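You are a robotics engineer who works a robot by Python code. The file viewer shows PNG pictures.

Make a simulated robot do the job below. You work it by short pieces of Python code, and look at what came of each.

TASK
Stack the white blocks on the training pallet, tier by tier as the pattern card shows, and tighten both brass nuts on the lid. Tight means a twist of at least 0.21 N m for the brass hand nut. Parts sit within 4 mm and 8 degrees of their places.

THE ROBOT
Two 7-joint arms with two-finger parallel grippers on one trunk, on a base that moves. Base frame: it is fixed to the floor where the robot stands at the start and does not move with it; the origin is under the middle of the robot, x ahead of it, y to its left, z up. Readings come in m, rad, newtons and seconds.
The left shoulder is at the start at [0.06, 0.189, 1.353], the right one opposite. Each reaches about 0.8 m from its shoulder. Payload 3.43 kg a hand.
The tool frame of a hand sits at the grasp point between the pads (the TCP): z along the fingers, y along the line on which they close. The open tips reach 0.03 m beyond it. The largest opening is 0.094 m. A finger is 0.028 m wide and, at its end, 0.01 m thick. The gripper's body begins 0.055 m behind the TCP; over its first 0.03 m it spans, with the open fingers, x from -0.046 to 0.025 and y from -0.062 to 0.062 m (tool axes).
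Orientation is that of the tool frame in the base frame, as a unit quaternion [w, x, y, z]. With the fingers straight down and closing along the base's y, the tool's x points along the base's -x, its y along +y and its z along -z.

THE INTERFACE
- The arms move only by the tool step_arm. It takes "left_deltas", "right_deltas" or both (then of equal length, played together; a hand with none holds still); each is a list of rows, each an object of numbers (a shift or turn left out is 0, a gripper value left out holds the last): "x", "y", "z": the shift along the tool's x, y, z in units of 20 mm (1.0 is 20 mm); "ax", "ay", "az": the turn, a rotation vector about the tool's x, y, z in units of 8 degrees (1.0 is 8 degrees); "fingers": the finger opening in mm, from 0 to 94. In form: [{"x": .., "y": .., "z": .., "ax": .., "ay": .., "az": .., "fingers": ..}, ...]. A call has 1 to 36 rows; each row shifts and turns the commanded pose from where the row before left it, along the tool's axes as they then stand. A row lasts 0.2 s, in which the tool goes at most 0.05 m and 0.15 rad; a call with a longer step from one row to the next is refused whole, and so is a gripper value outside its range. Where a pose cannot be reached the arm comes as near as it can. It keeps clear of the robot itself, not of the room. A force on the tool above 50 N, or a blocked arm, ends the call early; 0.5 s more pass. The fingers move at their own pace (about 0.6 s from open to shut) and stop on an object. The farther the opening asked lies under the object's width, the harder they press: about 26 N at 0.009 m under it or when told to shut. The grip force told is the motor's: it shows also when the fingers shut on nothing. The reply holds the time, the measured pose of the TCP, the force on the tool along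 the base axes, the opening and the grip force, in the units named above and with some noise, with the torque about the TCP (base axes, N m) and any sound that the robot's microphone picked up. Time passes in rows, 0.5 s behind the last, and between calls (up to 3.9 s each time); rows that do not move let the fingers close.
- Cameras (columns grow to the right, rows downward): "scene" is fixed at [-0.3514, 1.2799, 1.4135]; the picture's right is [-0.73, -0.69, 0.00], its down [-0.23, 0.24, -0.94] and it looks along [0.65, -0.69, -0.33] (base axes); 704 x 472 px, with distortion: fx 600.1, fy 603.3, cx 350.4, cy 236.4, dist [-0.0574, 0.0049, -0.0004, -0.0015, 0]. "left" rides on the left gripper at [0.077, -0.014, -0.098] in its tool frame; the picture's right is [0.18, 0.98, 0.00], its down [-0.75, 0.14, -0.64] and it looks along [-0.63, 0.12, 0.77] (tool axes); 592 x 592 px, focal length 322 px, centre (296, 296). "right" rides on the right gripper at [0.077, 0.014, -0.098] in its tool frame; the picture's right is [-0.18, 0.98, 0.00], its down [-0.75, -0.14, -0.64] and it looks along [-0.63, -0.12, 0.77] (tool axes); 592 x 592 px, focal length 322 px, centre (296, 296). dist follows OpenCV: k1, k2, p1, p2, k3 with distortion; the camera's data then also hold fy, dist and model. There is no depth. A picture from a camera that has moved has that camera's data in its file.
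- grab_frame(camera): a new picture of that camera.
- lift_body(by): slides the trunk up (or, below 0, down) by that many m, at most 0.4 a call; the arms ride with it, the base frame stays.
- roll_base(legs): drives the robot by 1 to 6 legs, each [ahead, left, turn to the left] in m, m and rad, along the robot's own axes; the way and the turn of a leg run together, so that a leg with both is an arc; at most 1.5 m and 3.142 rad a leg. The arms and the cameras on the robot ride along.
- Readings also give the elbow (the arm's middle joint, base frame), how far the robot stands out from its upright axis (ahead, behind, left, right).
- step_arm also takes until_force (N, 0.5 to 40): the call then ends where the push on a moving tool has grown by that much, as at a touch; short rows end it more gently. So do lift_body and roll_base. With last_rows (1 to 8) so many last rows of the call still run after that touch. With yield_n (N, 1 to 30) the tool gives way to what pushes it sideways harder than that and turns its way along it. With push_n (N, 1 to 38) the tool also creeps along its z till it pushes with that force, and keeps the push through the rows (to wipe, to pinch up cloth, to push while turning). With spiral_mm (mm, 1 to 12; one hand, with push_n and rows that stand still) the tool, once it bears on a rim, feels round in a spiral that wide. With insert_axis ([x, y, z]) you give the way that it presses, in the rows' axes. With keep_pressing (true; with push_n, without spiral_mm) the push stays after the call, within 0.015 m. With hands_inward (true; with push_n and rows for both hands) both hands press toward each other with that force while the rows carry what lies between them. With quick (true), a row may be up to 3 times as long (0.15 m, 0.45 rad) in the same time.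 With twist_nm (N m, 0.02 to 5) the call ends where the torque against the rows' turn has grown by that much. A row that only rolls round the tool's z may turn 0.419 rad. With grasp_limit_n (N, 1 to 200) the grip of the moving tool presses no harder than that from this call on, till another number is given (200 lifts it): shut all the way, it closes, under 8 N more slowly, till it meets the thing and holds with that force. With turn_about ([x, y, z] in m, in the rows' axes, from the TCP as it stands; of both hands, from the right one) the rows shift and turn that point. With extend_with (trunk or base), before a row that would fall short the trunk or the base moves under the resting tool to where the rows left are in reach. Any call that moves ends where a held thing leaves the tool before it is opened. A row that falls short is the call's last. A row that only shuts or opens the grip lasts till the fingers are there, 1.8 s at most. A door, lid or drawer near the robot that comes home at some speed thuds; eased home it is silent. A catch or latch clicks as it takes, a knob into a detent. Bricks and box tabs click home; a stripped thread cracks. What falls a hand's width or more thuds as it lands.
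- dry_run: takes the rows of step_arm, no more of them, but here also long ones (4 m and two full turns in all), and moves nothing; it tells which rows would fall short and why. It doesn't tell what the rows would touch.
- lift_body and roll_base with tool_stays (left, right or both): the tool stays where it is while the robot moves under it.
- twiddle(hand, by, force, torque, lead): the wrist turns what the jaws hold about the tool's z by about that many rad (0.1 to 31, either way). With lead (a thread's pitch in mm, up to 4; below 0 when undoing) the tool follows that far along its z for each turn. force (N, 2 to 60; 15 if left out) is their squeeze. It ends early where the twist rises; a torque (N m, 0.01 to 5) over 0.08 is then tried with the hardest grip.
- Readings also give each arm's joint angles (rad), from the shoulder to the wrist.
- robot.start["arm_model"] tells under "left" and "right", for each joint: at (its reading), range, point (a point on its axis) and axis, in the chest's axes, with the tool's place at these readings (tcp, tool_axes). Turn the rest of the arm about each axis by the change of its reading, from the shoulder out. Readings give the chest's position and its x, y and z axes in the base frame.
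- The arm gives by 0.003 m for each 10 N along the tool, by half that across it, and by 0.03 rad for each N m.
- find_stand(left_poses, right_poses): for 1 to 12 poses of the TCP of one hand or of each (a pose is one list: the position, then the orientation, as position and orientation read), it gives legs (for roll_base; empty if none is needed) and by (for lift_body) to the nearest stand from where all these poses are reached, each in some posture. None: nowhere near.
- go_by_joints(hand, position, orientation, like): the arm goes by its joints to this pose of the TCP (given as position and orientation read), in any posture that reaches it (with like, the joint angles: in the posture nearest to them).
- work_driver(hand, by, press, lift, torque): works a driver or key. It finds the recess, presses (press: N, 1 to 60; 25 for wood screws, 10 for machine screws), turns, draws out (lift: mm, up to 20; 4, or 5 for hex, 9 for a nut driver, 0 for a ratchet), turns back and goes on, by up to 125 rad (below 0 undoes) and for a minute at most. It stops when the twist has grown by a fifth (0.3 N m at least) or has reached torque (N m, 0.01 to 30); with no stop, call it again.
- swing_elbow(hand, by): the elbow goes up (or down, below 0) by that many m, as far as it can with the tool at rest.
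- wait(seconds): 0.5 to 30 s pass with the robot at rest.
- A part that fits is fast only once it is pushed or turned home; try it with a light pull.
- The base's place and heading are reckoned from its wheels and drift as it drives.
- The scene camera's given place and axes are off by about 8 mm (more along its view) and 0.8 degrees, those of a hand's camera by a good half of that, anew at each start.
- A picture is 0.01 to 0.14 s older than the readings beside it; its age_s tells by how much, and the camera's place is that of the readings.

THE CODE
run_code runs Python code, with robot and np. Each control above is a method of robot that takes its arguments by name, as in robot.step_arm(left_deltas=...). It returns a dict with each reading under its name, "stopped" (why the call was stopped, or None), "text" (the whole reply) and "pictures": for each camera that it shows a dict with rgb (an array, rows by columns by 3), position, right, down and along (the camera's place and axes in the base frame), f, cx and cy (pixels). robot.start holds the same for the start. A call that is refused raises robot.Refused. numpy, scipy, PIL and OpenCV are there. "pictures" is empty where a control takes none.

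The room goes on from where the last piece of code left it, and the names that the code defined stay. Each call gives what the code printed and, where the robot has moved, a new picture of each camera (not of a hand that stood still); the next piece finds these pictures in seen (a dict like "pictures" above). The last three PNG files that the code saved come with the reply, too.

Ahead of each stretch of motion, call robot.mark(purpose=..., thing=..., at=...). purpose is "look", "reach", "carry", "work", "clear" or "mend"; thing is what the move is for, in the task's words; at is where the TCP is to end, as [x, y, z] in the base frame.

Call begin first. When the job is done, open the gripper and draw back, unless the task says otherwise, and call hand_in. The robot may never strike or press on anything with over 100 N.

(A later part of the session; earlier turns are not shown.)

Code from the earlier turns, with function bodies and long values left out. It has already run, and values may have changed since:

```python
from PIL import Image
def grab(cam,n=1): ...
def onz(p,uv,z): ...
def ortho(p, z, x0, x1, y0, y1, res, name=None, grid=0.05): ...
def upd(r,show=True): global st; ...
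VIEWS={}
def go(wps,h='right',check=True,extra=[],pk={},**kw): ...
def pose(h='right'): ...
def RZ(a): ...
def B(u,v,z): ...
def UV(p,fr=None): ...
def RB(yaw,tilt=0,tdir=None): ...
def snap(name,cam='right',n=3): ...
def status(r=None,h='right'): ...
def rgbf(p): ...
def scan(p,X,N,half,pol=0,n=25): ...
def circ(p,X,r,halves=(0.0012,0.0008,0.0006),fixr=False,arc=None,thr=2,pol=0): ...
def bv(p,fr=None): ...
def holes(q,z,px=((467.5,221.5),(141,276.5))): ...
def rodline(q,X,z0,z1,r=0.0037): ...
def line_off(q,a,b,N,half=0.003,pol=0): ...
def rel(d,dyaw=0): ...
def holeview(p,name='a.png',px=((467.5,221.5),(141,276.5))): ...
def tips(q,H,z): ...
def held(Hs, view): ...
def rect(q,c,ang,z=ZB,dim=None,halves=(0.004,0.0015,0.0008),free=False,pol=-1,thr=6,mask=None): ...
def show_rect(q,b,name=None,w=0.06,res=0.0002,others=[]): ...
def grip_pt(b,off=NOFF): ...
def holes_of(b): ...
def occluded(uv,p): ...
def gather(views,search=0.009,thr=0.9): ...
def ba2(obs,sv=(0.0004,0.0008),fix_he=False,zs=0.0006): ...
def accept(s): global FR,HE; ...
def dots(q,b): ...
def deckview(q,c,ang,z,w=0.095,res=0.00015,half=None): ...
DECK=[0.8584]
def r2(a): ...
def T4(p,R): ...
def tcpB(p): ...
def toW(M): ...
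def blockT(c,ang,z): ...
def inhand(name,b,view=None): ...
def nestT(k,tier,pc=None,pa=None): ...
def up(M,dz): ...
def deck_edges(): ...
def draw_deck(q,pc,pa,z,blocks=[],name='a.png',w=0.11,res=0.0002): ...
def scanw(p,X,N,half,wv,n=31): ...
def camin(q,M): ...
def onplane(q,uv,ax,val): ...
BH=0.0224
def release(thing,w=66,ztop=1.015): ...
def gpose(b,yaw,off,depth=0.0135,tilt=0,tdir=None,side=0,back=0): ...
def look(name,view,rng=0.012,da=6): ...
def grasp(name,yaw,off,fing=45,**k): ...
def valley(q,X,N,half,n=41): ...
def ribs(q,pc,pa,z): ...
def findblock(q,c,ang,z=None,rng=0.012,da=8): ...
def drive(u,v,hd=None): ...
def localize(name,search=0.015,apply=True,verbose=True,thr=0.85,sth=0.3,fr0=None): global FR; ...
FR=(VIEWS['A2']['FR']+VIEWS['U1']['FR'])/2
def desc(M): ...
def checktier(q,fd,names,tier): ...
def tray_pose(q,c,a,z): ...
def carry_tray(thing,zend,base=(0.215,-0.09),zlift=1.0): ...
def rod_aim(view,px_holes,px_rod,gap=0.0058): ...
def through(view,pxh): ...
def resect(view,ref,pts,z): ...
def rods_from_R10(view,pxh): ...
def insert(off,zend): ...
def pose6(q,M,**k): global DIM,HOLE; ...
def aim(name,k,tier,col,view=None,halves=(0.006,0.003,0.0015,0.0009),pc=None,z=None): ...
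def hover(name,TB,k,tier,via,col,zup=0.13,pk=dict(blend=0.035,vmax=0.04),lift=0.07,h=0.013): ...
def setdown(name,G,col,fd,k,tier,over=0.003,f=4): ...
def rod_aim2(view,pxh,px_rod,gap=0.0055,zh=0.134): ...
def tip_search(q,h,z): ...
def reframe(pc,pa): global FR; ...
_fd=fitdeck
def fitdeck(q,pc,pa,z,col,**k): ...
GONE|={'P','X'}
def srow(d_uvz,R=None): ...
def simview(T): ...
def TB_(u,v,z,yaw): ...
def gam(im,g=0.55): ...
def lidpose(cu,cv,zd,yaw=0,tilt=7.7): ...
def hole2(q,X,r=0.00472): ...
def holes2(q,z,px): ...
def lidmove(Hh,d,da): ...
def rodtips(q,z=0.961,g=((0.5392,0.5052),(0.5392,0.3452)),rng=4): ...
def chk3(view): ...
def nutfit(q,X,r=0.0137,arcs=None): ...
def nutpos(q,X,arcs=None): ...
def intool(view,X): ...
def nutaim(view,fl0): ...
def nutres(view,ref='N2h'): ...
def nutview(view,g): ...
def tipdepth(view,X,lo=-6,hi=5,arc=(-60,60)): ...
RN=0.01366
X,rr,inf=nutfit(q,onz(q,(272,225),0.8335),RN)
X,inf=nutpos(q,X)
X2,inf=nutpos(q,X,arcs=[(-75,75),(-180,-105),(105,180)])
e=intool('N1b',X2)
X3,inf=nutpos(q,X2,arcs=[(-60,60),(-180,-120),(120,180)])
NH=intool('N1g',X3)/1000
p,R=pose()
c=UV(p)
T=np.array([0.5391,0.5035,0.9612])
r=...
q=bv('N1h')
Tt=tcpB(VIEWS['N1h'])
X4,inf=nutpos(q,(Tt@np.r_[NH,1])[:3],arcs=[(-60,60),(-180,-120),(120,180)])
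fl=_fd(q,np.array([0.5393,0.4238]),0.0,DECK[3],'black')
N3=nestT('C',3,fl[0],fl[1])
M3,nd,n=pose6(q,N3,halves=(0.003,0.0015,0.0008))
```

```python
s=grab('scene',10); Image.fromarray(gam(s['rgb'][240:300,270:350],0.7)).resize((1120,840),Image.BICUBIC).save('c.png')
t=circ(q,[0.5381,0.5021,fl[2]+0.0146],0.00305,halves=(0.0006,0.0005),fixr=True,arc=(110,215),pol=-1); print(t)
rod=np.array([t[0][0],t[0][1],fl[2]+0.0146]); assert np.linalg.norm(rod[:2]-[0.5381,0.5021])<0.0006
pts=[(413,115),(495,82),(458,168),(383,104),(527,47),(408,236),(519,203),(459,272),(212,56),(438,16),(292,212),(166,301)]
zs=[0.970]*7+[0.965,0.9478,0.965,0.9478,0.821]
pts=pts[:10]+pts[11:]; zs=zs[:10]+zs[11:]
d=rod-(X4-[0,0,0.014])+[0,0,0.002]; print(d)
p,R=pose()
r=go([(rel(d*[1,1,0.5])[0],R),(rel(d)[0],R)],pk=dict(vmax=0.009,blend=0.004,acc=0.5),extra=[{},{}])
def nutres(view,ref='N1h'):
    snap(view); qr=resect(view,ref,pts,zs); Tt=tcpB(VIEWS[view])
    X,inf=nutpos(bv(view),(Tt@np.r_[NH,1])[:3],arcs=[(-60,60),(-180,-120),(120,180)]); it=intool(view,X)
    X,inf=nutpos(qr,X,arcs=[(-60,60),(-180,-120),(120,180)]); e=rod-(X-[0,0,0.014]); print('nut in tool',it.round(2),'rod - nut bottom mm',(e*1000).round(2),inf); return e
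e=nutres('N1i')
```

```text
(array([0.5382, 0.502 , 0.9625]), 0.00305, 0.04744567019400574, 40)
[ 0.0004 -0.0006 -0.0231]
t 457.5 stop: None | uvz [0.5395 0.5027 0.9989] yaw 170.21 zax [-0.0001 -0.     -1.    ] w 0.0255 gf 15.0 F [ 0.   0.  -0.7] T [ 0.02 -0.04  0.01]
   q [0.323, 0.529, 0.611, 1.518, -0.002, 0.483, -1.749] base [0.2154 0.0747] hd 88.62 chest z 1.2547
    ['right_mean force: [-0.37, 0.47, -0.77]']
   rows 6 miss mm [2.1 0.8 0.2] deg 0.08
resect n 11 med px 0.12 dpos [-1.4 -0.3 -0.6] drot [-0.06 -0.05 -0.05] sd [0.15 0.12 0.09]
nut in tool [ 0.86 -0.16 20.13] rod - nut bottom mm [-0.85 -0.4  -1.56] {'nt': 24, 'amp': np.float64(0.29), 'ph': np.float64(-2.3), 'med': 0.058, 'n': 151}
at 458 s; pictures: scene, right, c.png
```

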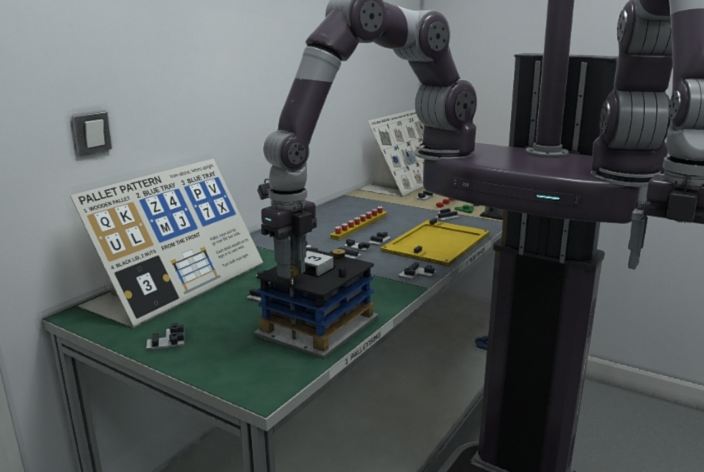

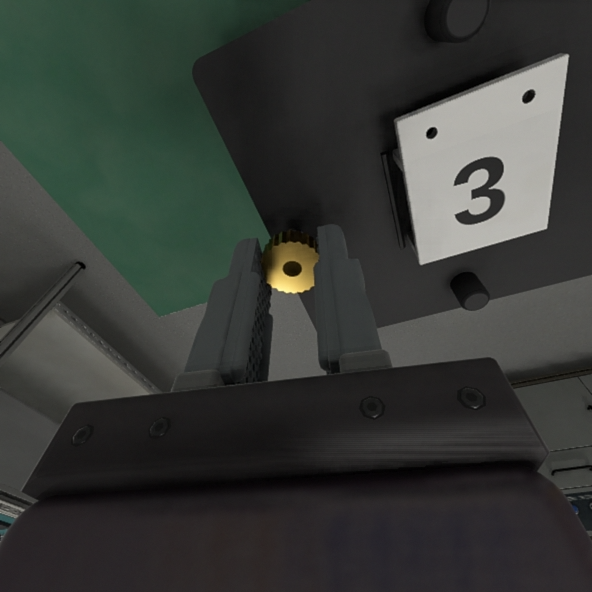

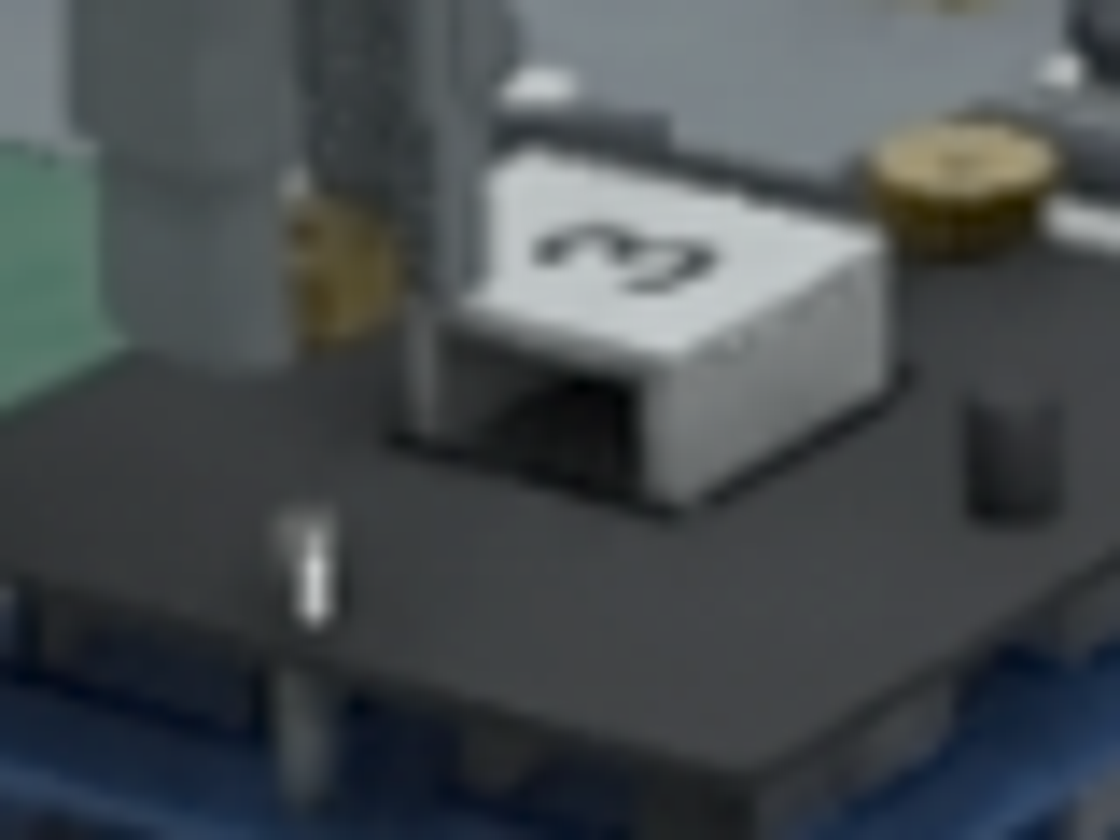

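```python
rows=[srow((e[0],e[1],-0.0003))]+[srow((0,0,-0.001))]*2+[srow((0,0,-0.0015))]*7+[{},{}]
r=upd(robot.step_arm(right_deltas=rows,until_force=4),False); status(r)
e=nutres('N1j')
Image.fromarray(gam(VIEWS['N1j']['rgb'][195:325,226:356],0.65)).resize((650,650),Image.BICUBIC).save('a.png')
```

```text
t 459.1 stop: stopped in row 5 (right hand): the force on the tool changed by as much as was asked; the commanded pose now lies on the row's line, as far along as the tool got | uvz [0.5387 0.5024 0.9947] yaw 170.11 zax [-0.0014  0.0002 -1.    ] w 0.0255 gf 15.0 F [-0.8  0.2  0.5] T [-0.02  0.06  0.03]
   q [0.323, 0.534, 0.614, 1.517, 0.002, 0.476, -1.751] base [0.2154 0.0747] hd 88.62 chest z 1.2547
    ["stopped in row 5 (right hand): the force on the tool changed by as much as was asked; the commanded pose now lies on the row's line, as far along as the tool got"]
resect n 11 med px 0.08 dpos [-1.1  0.1  0.4] drot [-0.09 -0.12  0.06] sd [0.15 0.09 0.09]
nut in tool [ 0.94 -0.16 20.04] rod - nut bottom mm [-0.39 -0.29  1.69] {'nt': 24, 'amp': np.float64(0.29), 'ph': np.float64(-2.3), 'med': 0.056, 'n': 152}
at 459 s; pictures: scene, right, a.png
```

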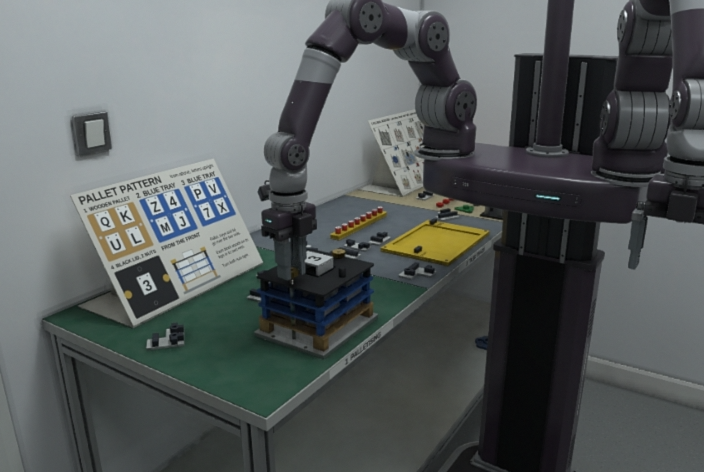

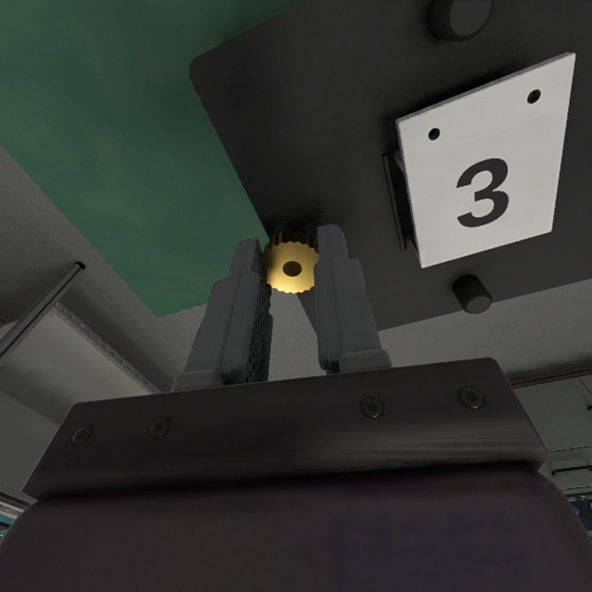

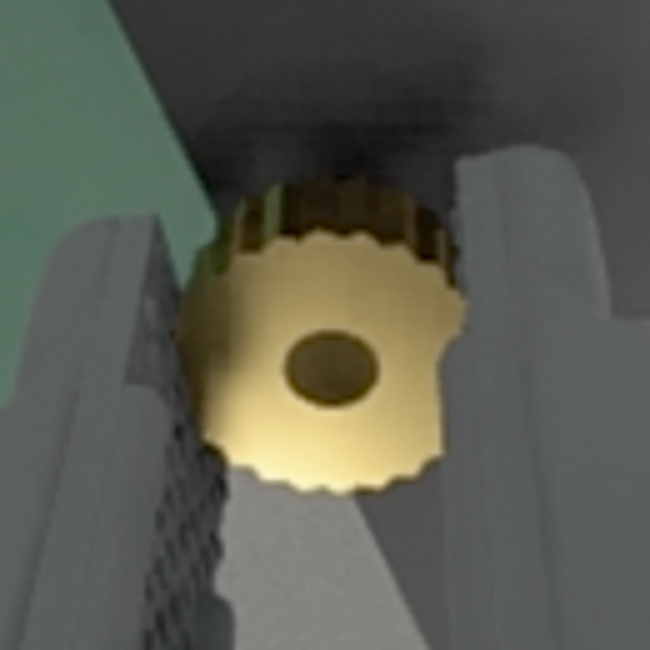

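```python
robot.mark(purpose='work',thing='second brass nut',at=list(B(rod[0],rod[1],0.982)))
rows=[srow((-0.0003,-0.00012,0))]*2+[{}]*12
r=upd(robot.step_arm(right_deltas=rows,push_n=4),False); status(r)
e=nutres('N1k')
Image.fromarray(gam(VIEWS['N1k']['rgb'][195:325,226:356],0.65)).resize((650,650),Image.BICUBIC).save('a.png')
```

```text
t 462.1 stop: None | uvz [0.5378 0.5019 0.9856] yaw 170.11 zax [ 0.0001 -0.0002 -1.    ] w 0.0255 gf 15.4 F [0.7 0.9 2.1] T [0.03 0.04 0.03]
   q [0.321, 0.555, 0.621, 1.504, 0.0, 0.459, -1.747] base [0.2154 0.0747] hd 88.62 chest z 1.2557
    ['right_mean force: [-0.07, 1.17, 2.15]']
resect n 11 med px 0.16 dpos [-0.5  0.5  1.2] drot [0.01 0.   0.05] sd [0.14 0.13 0.11]
nut in tool [ 0.92 -0.15 20.27] rod - nut bottom mm [ 0.03 -0.35  9.91] {'nt': 24, 'amp': np.float64(0.3), 'ph': np.float64(-2.2), 'med': 0.055, 'n': 151}
at 462 s; pictures: scene, right, a.png
```

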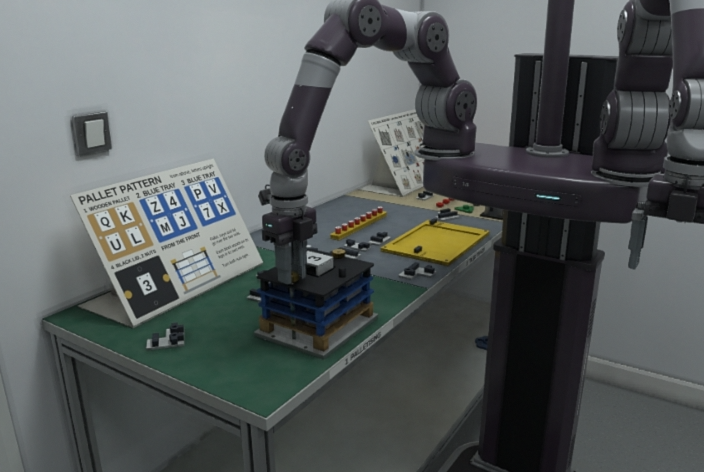

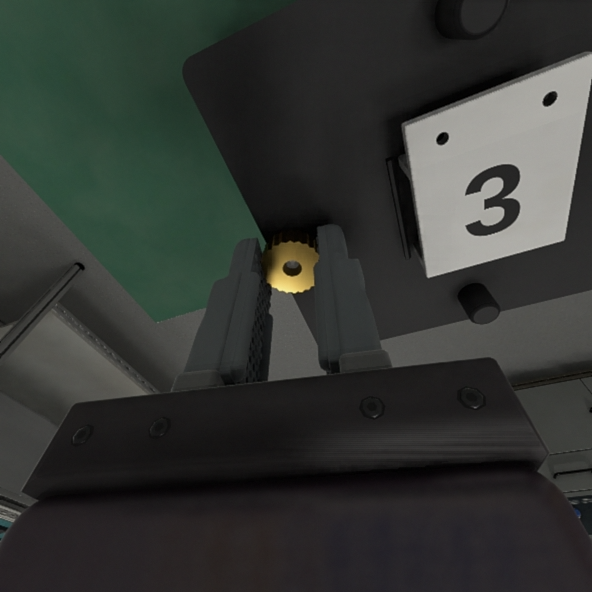

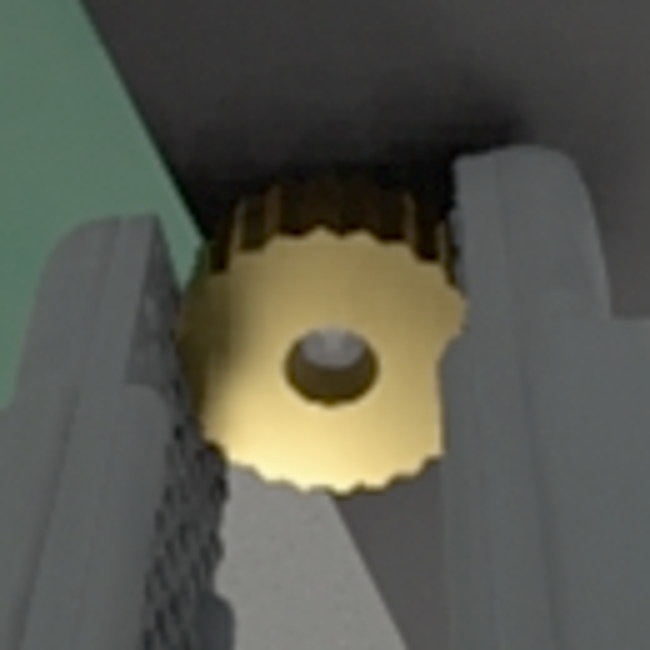

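```python
rows=[{'az':1.0},{'az':2.0}]+[{'az':2.5}]*5+[{'az':1.5},{},{}]
r=upd(robot.step_arm(right_deltas=rows,push_n=4,twist_nm=0.15,turn_about=[0.0008,-0.0001,0.0]),False); status(r)
Tt=T4(UV(pose()[0]),RZ(-FR[2])*pose()[1]); snap('N1m'); q=bv('N1m')
X,inf=nutpos(q,(Tt@np.r_[NH,1])[:3],arcs=[(-60,60),(-180,-120),(120,180)]); e=intool('N1m',X); print(X,inf,e,tipdepth('N1m',X))
Image.fromarray(gam(q['rgb'][195:325,226:356],0.65)).resize((650,650),Image.BICUBIC).save('a.png')
```

```text
t 464.4 stop: None | uvz [0.5409 0.5019 0.9869] yaw 34.08 zax [ 0.002  -0.0006 -1.    ] w 0.0255 gf 15.1 F [2.3 0.8 4.1] T [0.03 0.04 0.05]
   q [0.325, 0.559, 0.62, 1.503, -0.002, 0.459, 0.625] base [0.2154 0.0747] hd 88.51 chest z 1.2557
    ['right_mean force: [1.05, 2.08, 4.02]']
[0.5405 0.5013 0.9663] {'nt': 24, 'amp': np.float64(0.3), 'ph': np.float64(-3.5), 'med': 0.058, 'n': 153} [ 0.7226 -0.1905 20.5566] (np.float64(-4.05), np.float64(9.1))
at 464 s; pictures: scene, right, a.png
```

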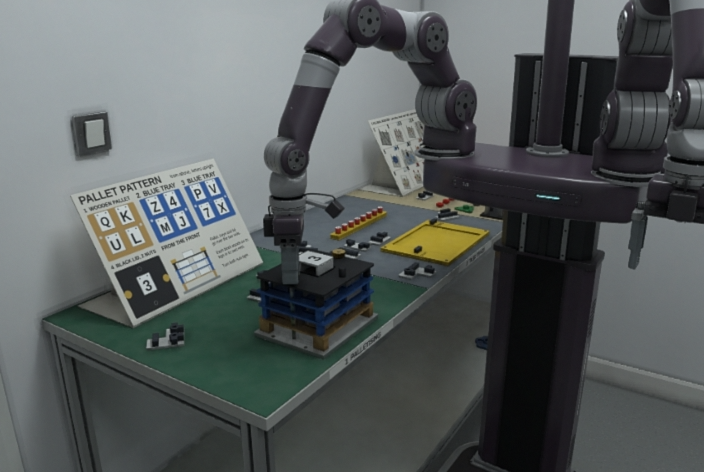

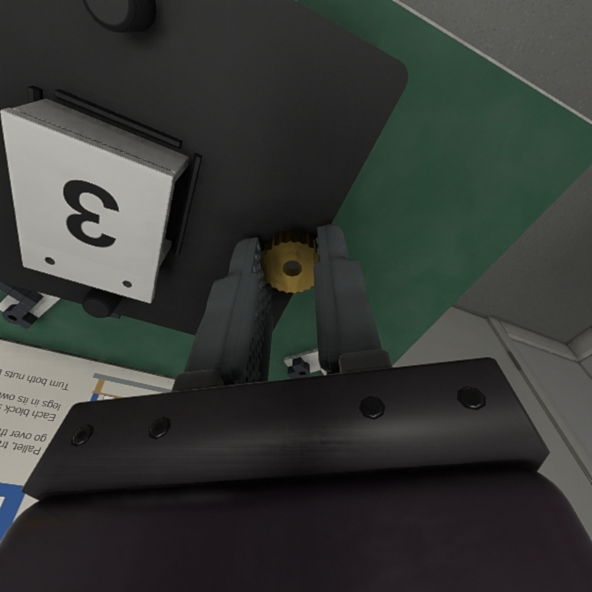

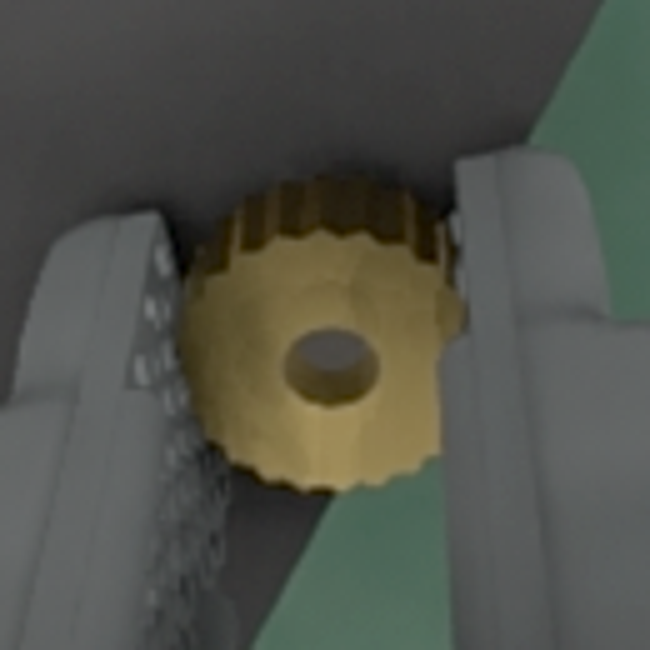

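```python
r=upd(robot.step_arm(right_deltas=[{'z':-0.03}],grasp_limit_n=200),False)
r=robot.twiddle(hand='right',by=31,force=15,torque=0.3,lead=1.2); r=upd(r,False); status(r); print(r['text'][r['text'].find('right_position'):])
Tt=T4(UV(pose()[0]),RZ(-FR[2])*pose()[1]); q,X=nutview('N1o',(Tt@np.r_[NH,1])[:3]); print(tipdepth('N1o',X,-4,7))
qq=bv('N2p'); Xn,_=nutpos(qq,[0.5402,0.3447,0.9608],arcs=[(-75,75),(-180,-105),(105,180)]); print('first nut',tipdepth('N2p',Xn,-4,7))
```

```text
t 530.0 stop: None | uvz [0.5397 0.5029 0.9844] yaw -76.34 zax [-0.0026 -0.0111 -0.9999] w 0.0404 gf 0.0 F [ 0.3  0.6 -0.9] T [ 0.03  0.04 -0.02]
   q [0.319, 0.569, 0.613, 1.497, -0.005, 0.469, 2.56] base [0.2154 0.0747] hd 88.62 chest z 1.2551
    ['right_mean force: [0.27, 0.1, -0.22]', 'fingers rolled: 20.769', 'strokes: 8']
right_position: [0.4265, 0.6062, 0.9846]
right_orientation: [0.002, 0.534, 0.846, -0.004]
right_wrist_force: [0.2, 0.7, -0.9]
right_mean force: [0.27, 0.1, -0.22]
right_ft_torque: [0.02, 0.05, -0.02]
right_gripper_width: 0.0404
right_gripper_force: 0.0
right_joint angles: [0.319, 0.569, 0.613, 1.497, -0.005, 0.469, 2.56]
right_elbow: [0.4042, 0.4585, 1.4206]
trunk travel left (down, up): [-0.827, 0.163]
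robot x, y, heading: [0.1955, 0.1227, 1.751]
stands out: [0.541, 0.252, 0.374, 0.367]
chest position: [0.1934, 0.1238, 1.2551]
chest axes: [[-0.1763, 0.9843, -0.0015], [-0.9843, -0.1763, 0.0001], [-0.0002, 0.0015, 1.0]]
fingers rolled: 20.769
strokes: 8
[0.5403 0.502  0.9615] {'nt': 24, 'amp': np.float64(0.29), 'ph': np.float64(5.9), 'med': 0.069, 'n': 197} [-0.71  0.5  22.93]
(np.float64(0.1), np.float64(80.6))
first nut (np.float64(0.4), np.float64(20.3))
at 530 s; pictures: scene, right, a.png
```

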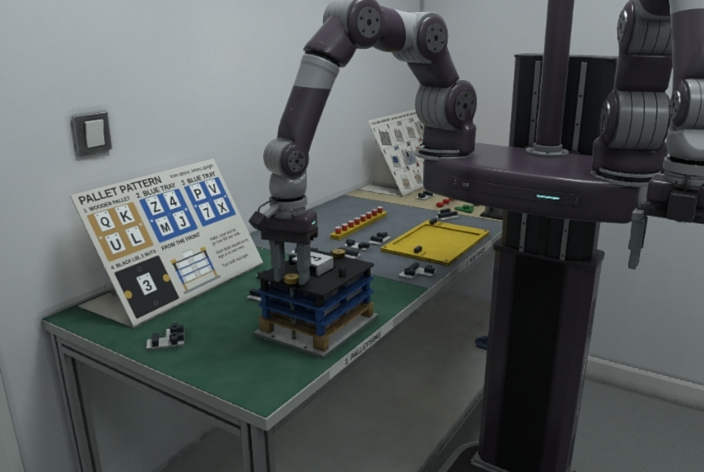

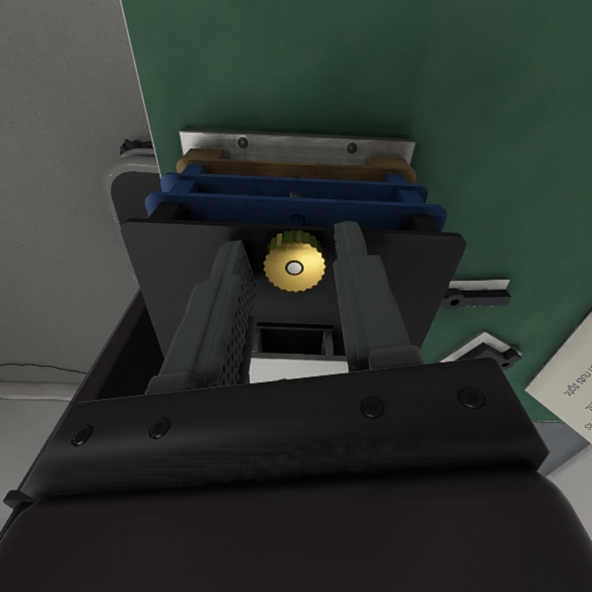

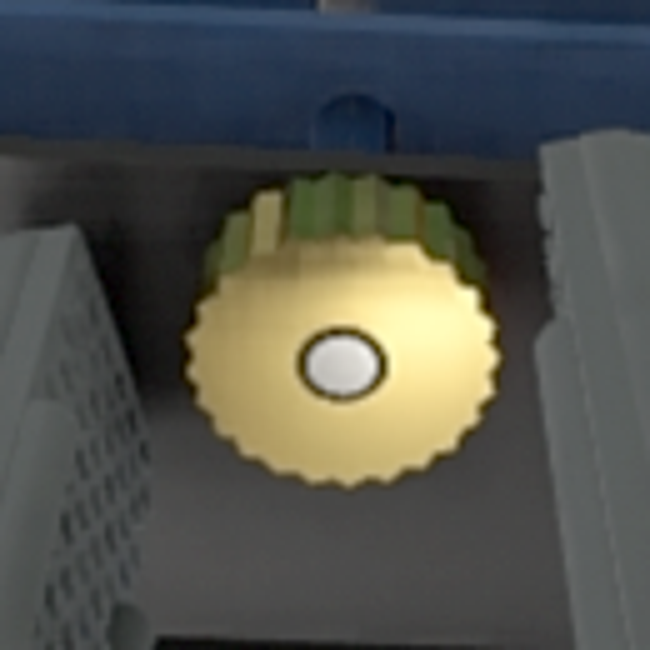

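```python
r=robot.twiddle(hand='right',by=8,force=15,torque=0.3,lead=1.25); r=upd(r,False); status(r); print(r['text'][r['text'].find('right_position'):])
Tt=T4(UV(pose()[0]),RZ(-FR[2])*pose()[1]); q,X=nutview('N1p',(Tt@np.r_[0,0,0.022,1])[:3]); print(tipdepth('N1p',X,-4,7))
```

```text
t 568.5 stop: the twist at the wrist rose to the torque asked for | uvz [0.5398 0.502  0.9833] yaw 102.57 zax [-0.005  -0.0094 -0.9999] w 0.0405 gf 0.0 F [ 1.  -0.1  0.2] T [-0.02  0.02  0.01]
   q [0.325, 0.574, 0.604, 1.508, 0.002, 0.466, -0.572] base [0.2154 0.0747] hd 88.62 chest z 1.2551
    ['right_mean force: [0.14, 0.1, -0.14]', 'fingers rolled: 4.189', 'strokes: 5']
right_position: [0.426, 0.6076, 0.9838]
right_orientation: [0.005, 0.84, -0.543, 0.002]
right_wrist_force: [1.0, 0.1, 0.2]
right_mean force: [0.14, 0.1, -0.14]
right_ft_torque: [-0.02, 0.02, 0.01]
right_gripper_width: 0.0405
right_gripper_force: 0.0
right_joint angles: [0.325, 0.574, 0.604, 1.508, 0.002, 0.466, -0.572]
right_elbow: [0.4058, 0.4589, 1.4175]
trunk travel left (down, up): [-0.827, 0.163]
robot x, y, heading: [0.1955, 0.1227, 1.751]
stands out: [0.489, 0.252, 0.374, 0.368]
chest position: [0.1934, 0.1238, 1.2551]
chest axes: [[-0.1763, 0.9843, -0.0015], [-0.9843, -0.1763, 0.0001], [-0.0002, 0.0015, 1.0]]
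fingers rolled: 4.189
strokes: 5
stopped: the twist at the wrist rose to the torque asked for
[0.5399 0.5031 0.9598] {'nt': 24, 'amp': np.float64(0.28), 'ph': np.float64(4.5), 'med': 0.068, 'n': 199} [-1.19 -0.53 23.53]
(np.float64(0.6), np.float64(21.2))
at 569 s; pictures: scene, right, a.png
```

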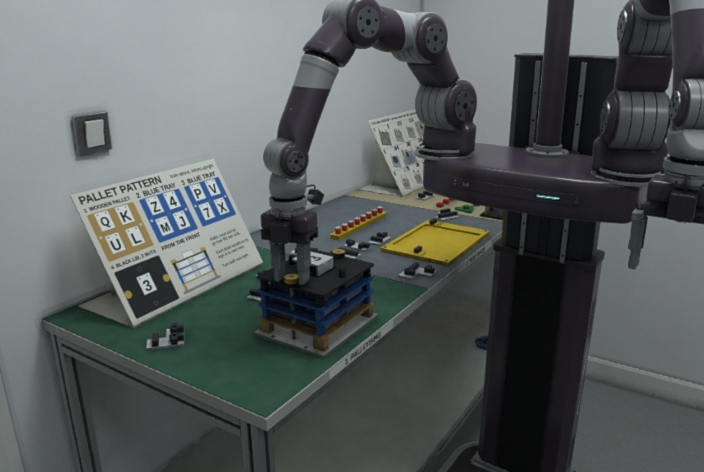

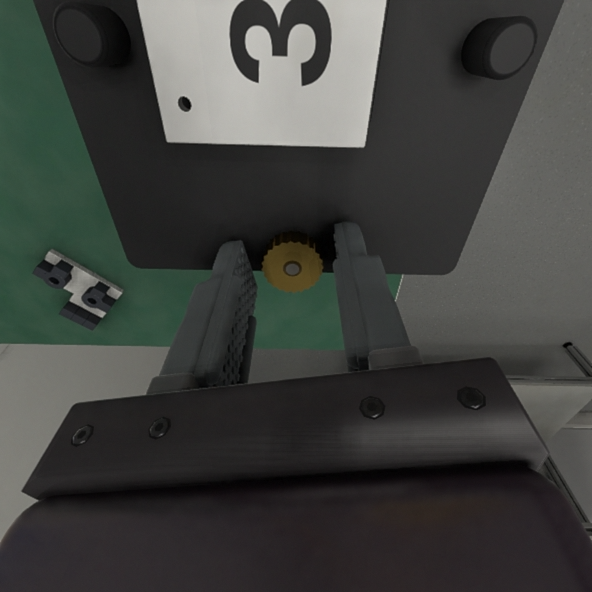

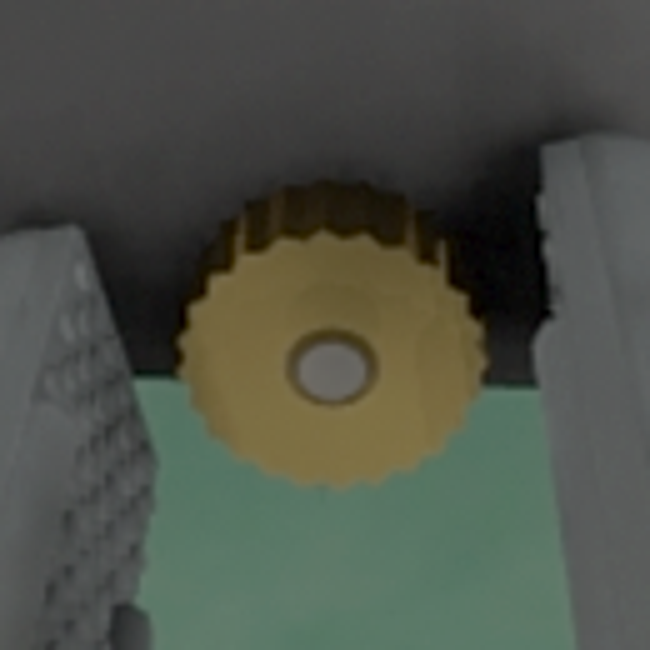

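```python
e=intool('N1p',X); ph0=nutpos(q,X,arcs=[(-75,75),(-180,-105),(105,180)])[1]['ph']
r=upd(robot.step_arm(right_deltas=[{'x':float(e[0]/20),'y':float((e[1]+0.2)/20),'z':0.08,'fingers':33},{'fingers':0},{}],grasp_limit_n=200),False); status(r); t0=np.array(r['right_ft_torque']); j0=r['right_joint angles'][6]
r=upd(robot.step_arm(right_deltas=[{'az':0.05}]*25,twist_nm=float(max(0.22,0.3-t0[2]))),False); status(r); print('turned deg',np.degrees(r['right_joint angles'][6]-j0),t0,r['right_ft_torque'])
print(r['text'][r['text'].find('right_position'):])
snap('N1q'); q2=bv('N1q'); X2,inf=nutpos(q2,X,arcs=[(-60,60),(-180,-120),(120,180)]); print(X2,inf,ph0,tipdepth('N1q',X2,-4,7))
```

```text
t 569.4 stop: None | uvz [0.5409 0.5019 0.9831] yaw 102.45 zax [-0.0027 -0.0131 -0.9999] w 0.0251 gf 25.6 F [-1.1 -3.2  4.1] T [ 0.07 -0.09  0.07]
   q [0.323, 0.583, 0.6, 1.499, 0.0, 0.473, -0.567] base [0.2154 0.0747] hd 88.51 chest z 1.255
    ['right_mean force: [0.84, -2.82, 3.22]']
t 571.5 stop: stopped in row 6 (right hand): the torque grew by the amount asked; the commanded pose is now the measured one | uvz [0.5385 0.503  0.9826] yaw 100.85 zax [-0.0039 -0.0102 -0.9999] w 0.0251 gf 25.4 F [ 0.1  1.4 -1.4] T [0.01 0.01 0.06]
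   q [0.325, 0.579, 0.6, 1.503, 0.003, 0.469, -0.543] base [0.2154 0.0748] hd 88.62 chest z 1.2548
    ['stopped in row 6 (right hand): the torque grew by the amount asked; the commanded pose is now the measured one']
turned deg 1.3750987083139705 [ 0.09 -0.07  0.07] [0.01, 0.01, 0.06]
right_position: [0.4271, 0.6073, 0.9827]
right_orientation: [0.005, 0.831, -0.556, 0.003]
right_wrist_force: [-0.2, 1.4, -1.4]
right_ft_torque: [0.01, 0.01, 0.06]
right_gripper_width: 0.0251
right_gripper_force: 25.4
right_joint angles: [0.325, 0.579, 0.6, 1.503, 0.003, 0.469, -0.543]
right_elbow: [0.4048, 0.458, 1.4163]
right joints allow a turn about the tool's z of: [3.491, -2.443]
trunk travel left (down, up): [-0.827, 0.163]
robot x, y, heading: [0.1955, 0.1228, 1.751]
stands out: [0.49, 0.252, 0.374, 0.367]
chest position: [0.1937, 0.1244, 1.2548]
chest axes: [[-0.1763, 0.9843, -0.0016], [-0.9843, -0.1763, 0.0002], [-0.0001, 0.0016, 1.0]]
stopped in row 6 (right hand): the torque grew by the amount asked; the commanded pose is now the measured one
[0.5387 0.5032 0.9595] {'nt': 24, 'amp': np.float64(0.26), 'ph': np.float64(4.4), 'med': 0.054, 'n': 153} 4.5 (np.float64(0.65), np.float64(20.3))
at 572 s; pictures: scene, right
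```

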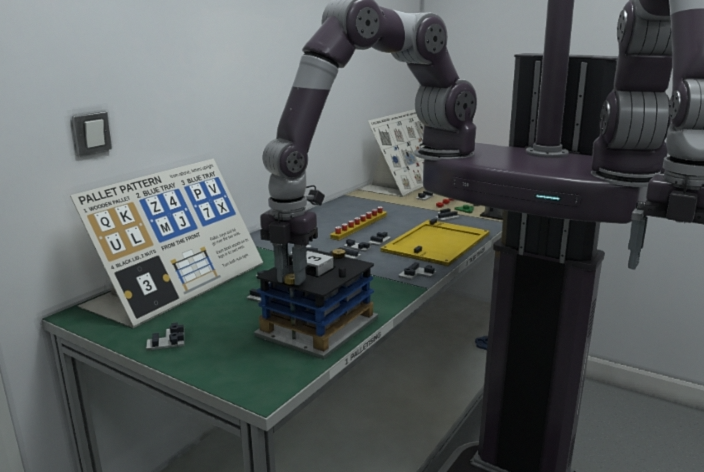

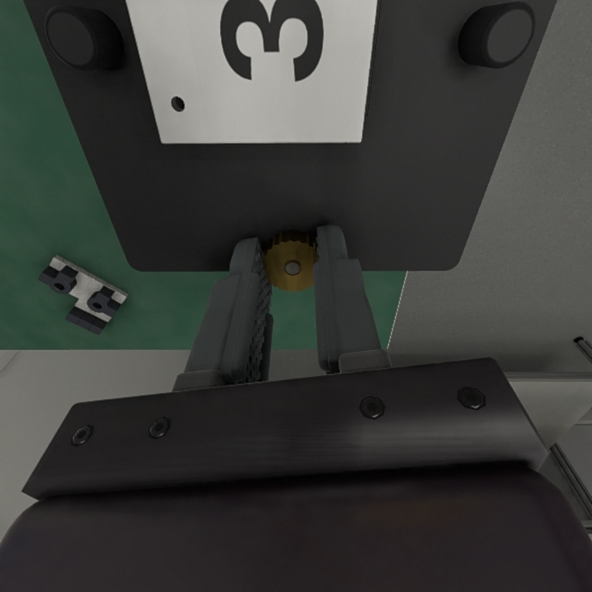

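```python
c=UV(pose()[0]); R=pose()[1]
robot.mark(purpose='clear',thing='second brass nut',at=list(B(0.555,0.41,1.125)))
upd(robot.step_arm(right_deltas=[{'fingers':46}]),False)
r=go([(B(c[0],c[1],c[2]+0.05),R),(B(0.555,0.41,1.125),RB(100),80)],pk=dict(vmax=0.035,blend=0.03),extra=[{}])
snap('End',n=5); q=bv('End')
fl=_fd(q,np.array([0.5393,0.4238]),0.0,DECK[3],'black'); print(fl)
N3=nestT('C',3,fl[0],fl[1]); N3[2,3]=fl[2]+BH
M3,nd,n=pose6(q,N3,halves=(0.003,0.0015,0.0008)); print('block 3 off',desc(np.linalg.inv(N3)@M3),nd,n)
Image.fromarray(gam(ortho(q,0.96,0.44,0.64,0.31,0.54,0.00025,None,0),0.7)).save('a.png')
s=grab('scene',10); Image.fromarray(gam(s['rgb'][150:380,60:400],0.8)).resize((1360,920),Image.BICUBIC).save('c.png')
```

```text
t 574.3 stop: None | uvz [0.5563 0.4099 1.1241] yaw 100.26 zax [-0.001  -0.0009 -1.    ] w 0.0802 gf 0.1 F [ 0.3 -0.1 -0.3] T [-0.01 -0.02 -0.02]
   q [0.473, 0.056, 0.545, 1.892, 0.003, 0.651, -0.682] base [0.2154 0.0747] hd 88.62 chest z 1.256
   rows 9 miss mm [ 1.3 -0.1 -0.9] deg 0.27
(array([0.5404, 0.4211]), np.float64(0.0055161007792853736), np.float64(0.9461802954727703), {'back': 39, 'front': 31, 'left': 22, 'right': 28})
block 3 off (array([0.5, 0.1, 0.3]), array([-0.37, -0.59,  0.11])) 2 108
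at 574 s; pictures: scene, right, a.png, c.png
```

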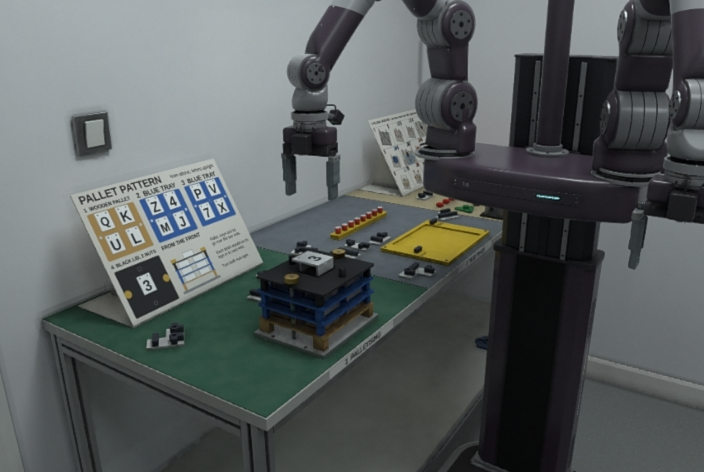

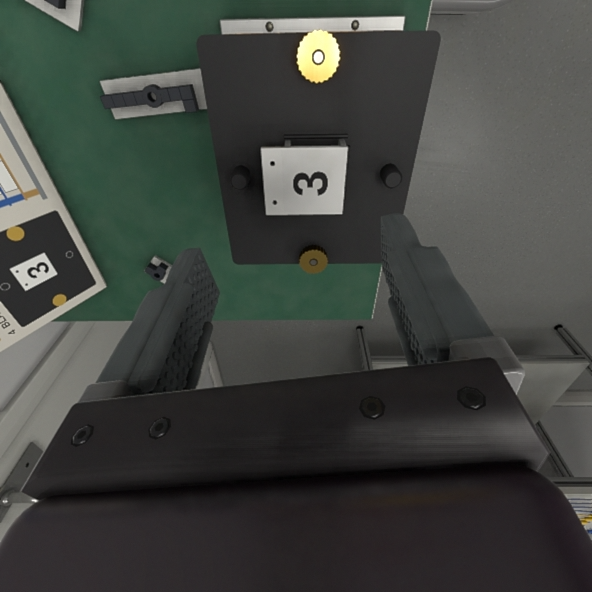

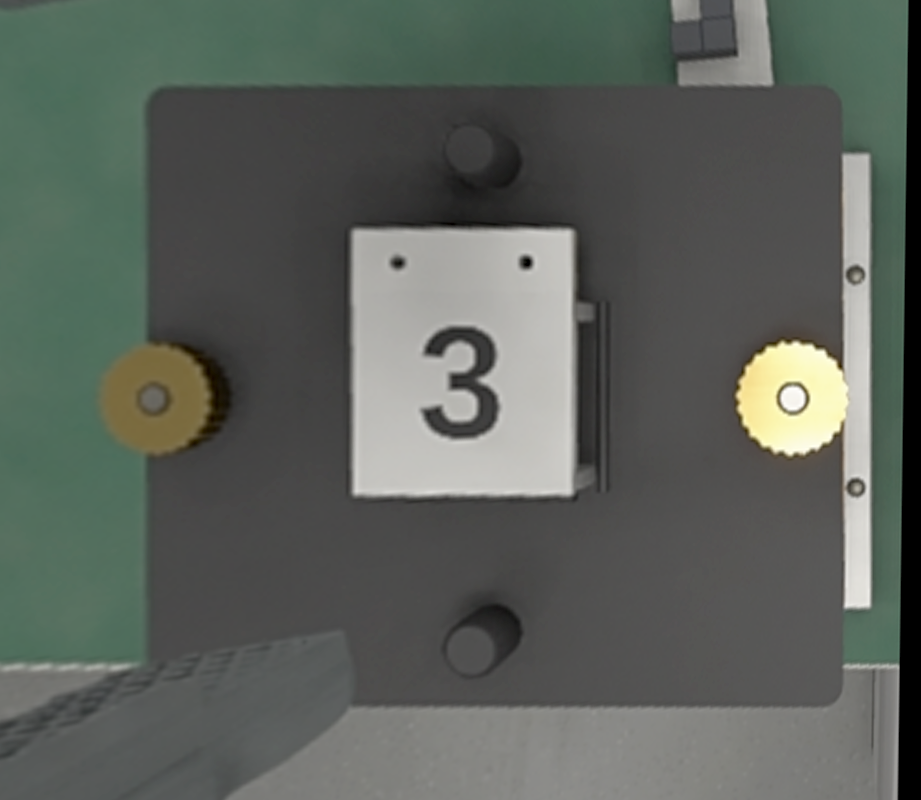

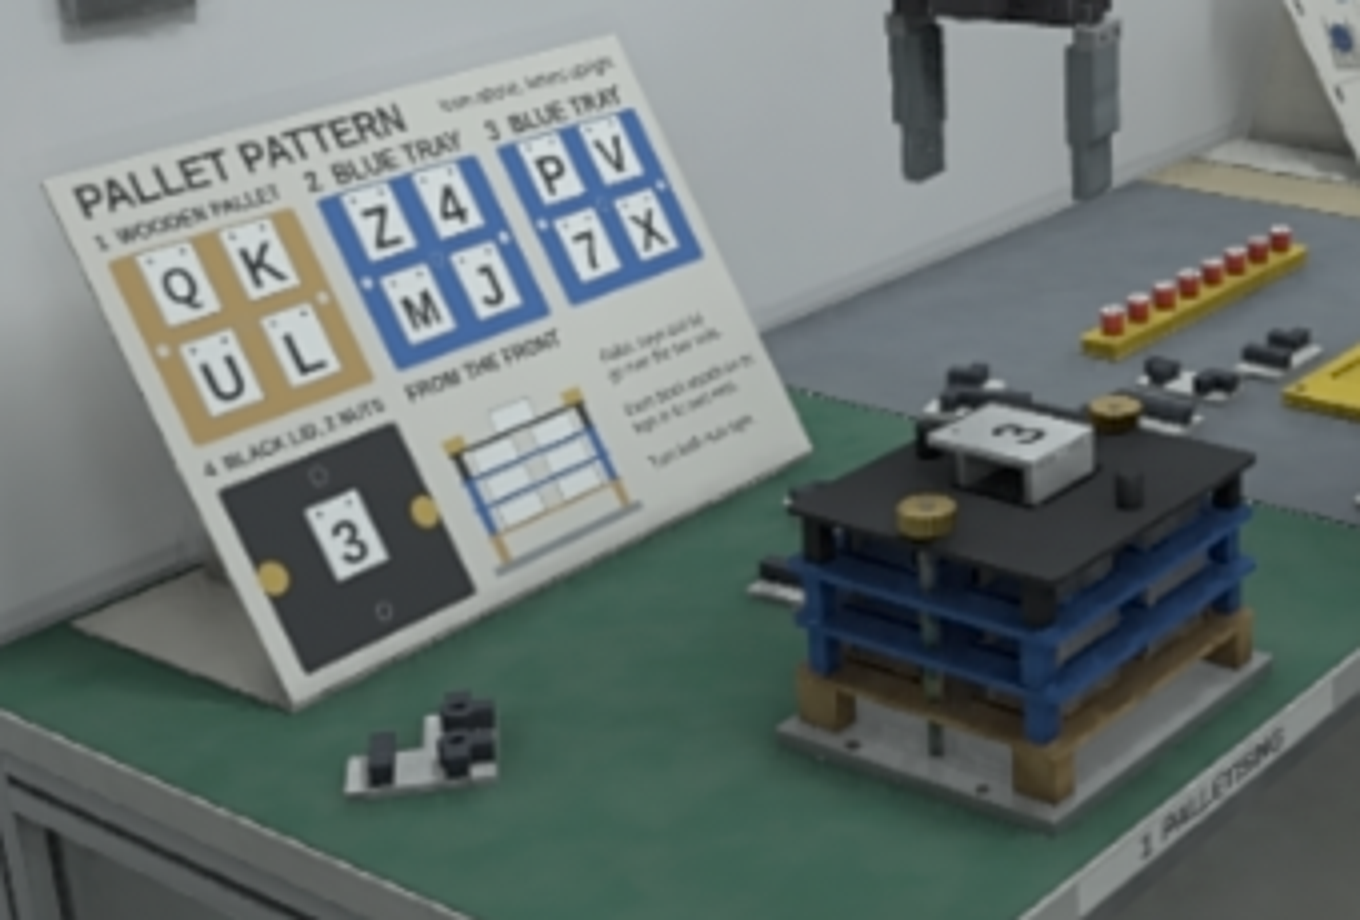

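```python
a=robot.start['pictures']['scene']['rgb']; b_=s['rgb']
im=np.vstack([gam(np.asarray(x)[150:400,100:540].astype(np.uint8),0.75) for x in (a,b_)])
Image.fromarray(im).resize((1100,1250),Image.BICUBIC).save('a.png')
```

```text
at 574 s; pictures: a.png
```

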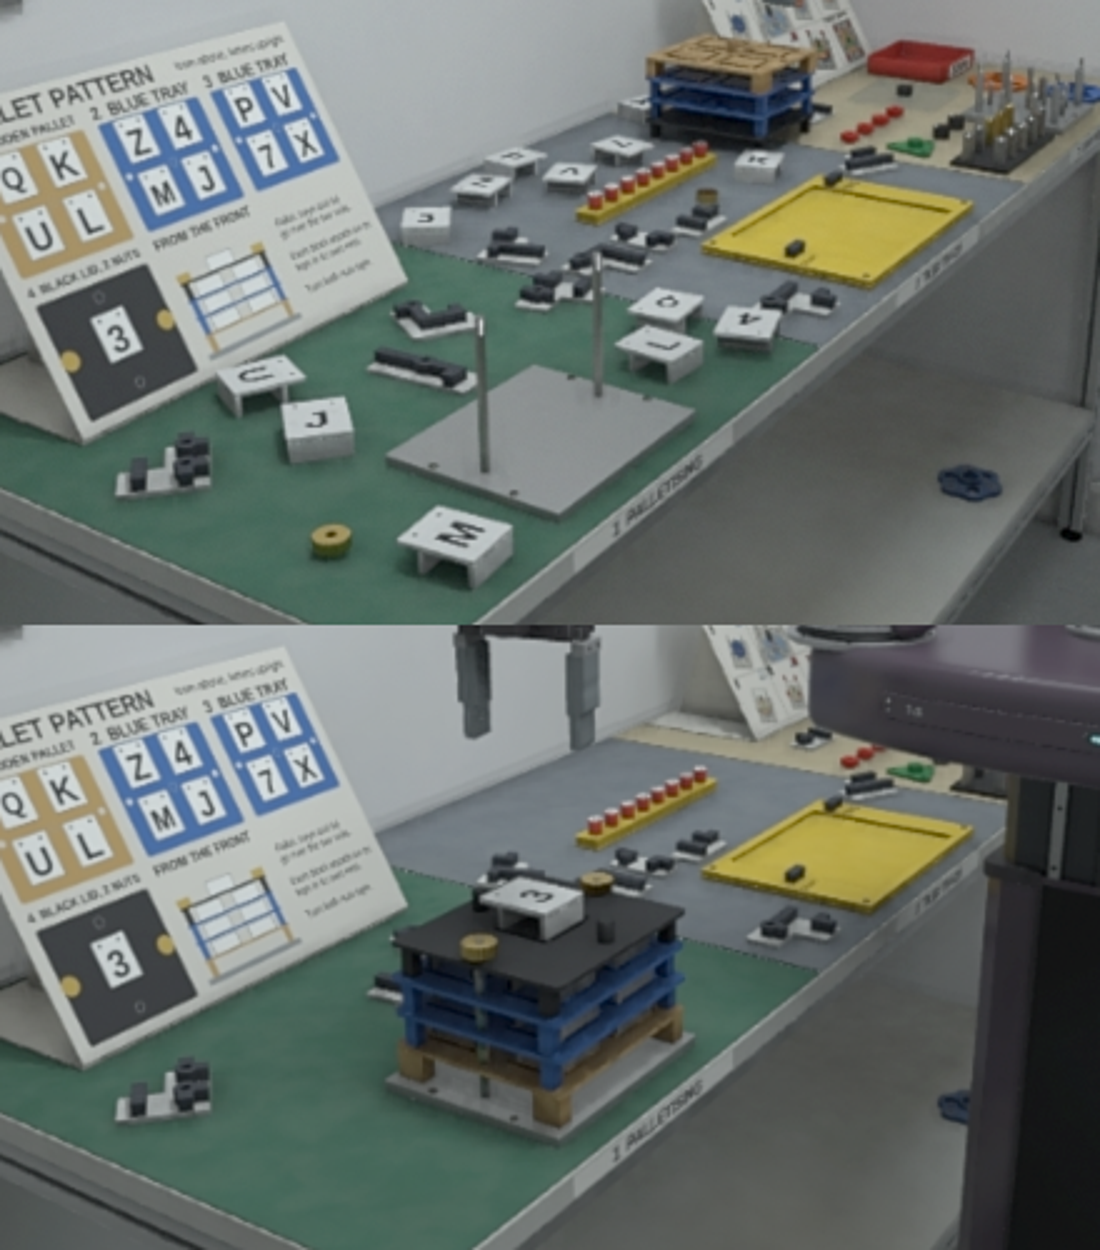

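Request:
hand_in()

```text
Handed in.
```

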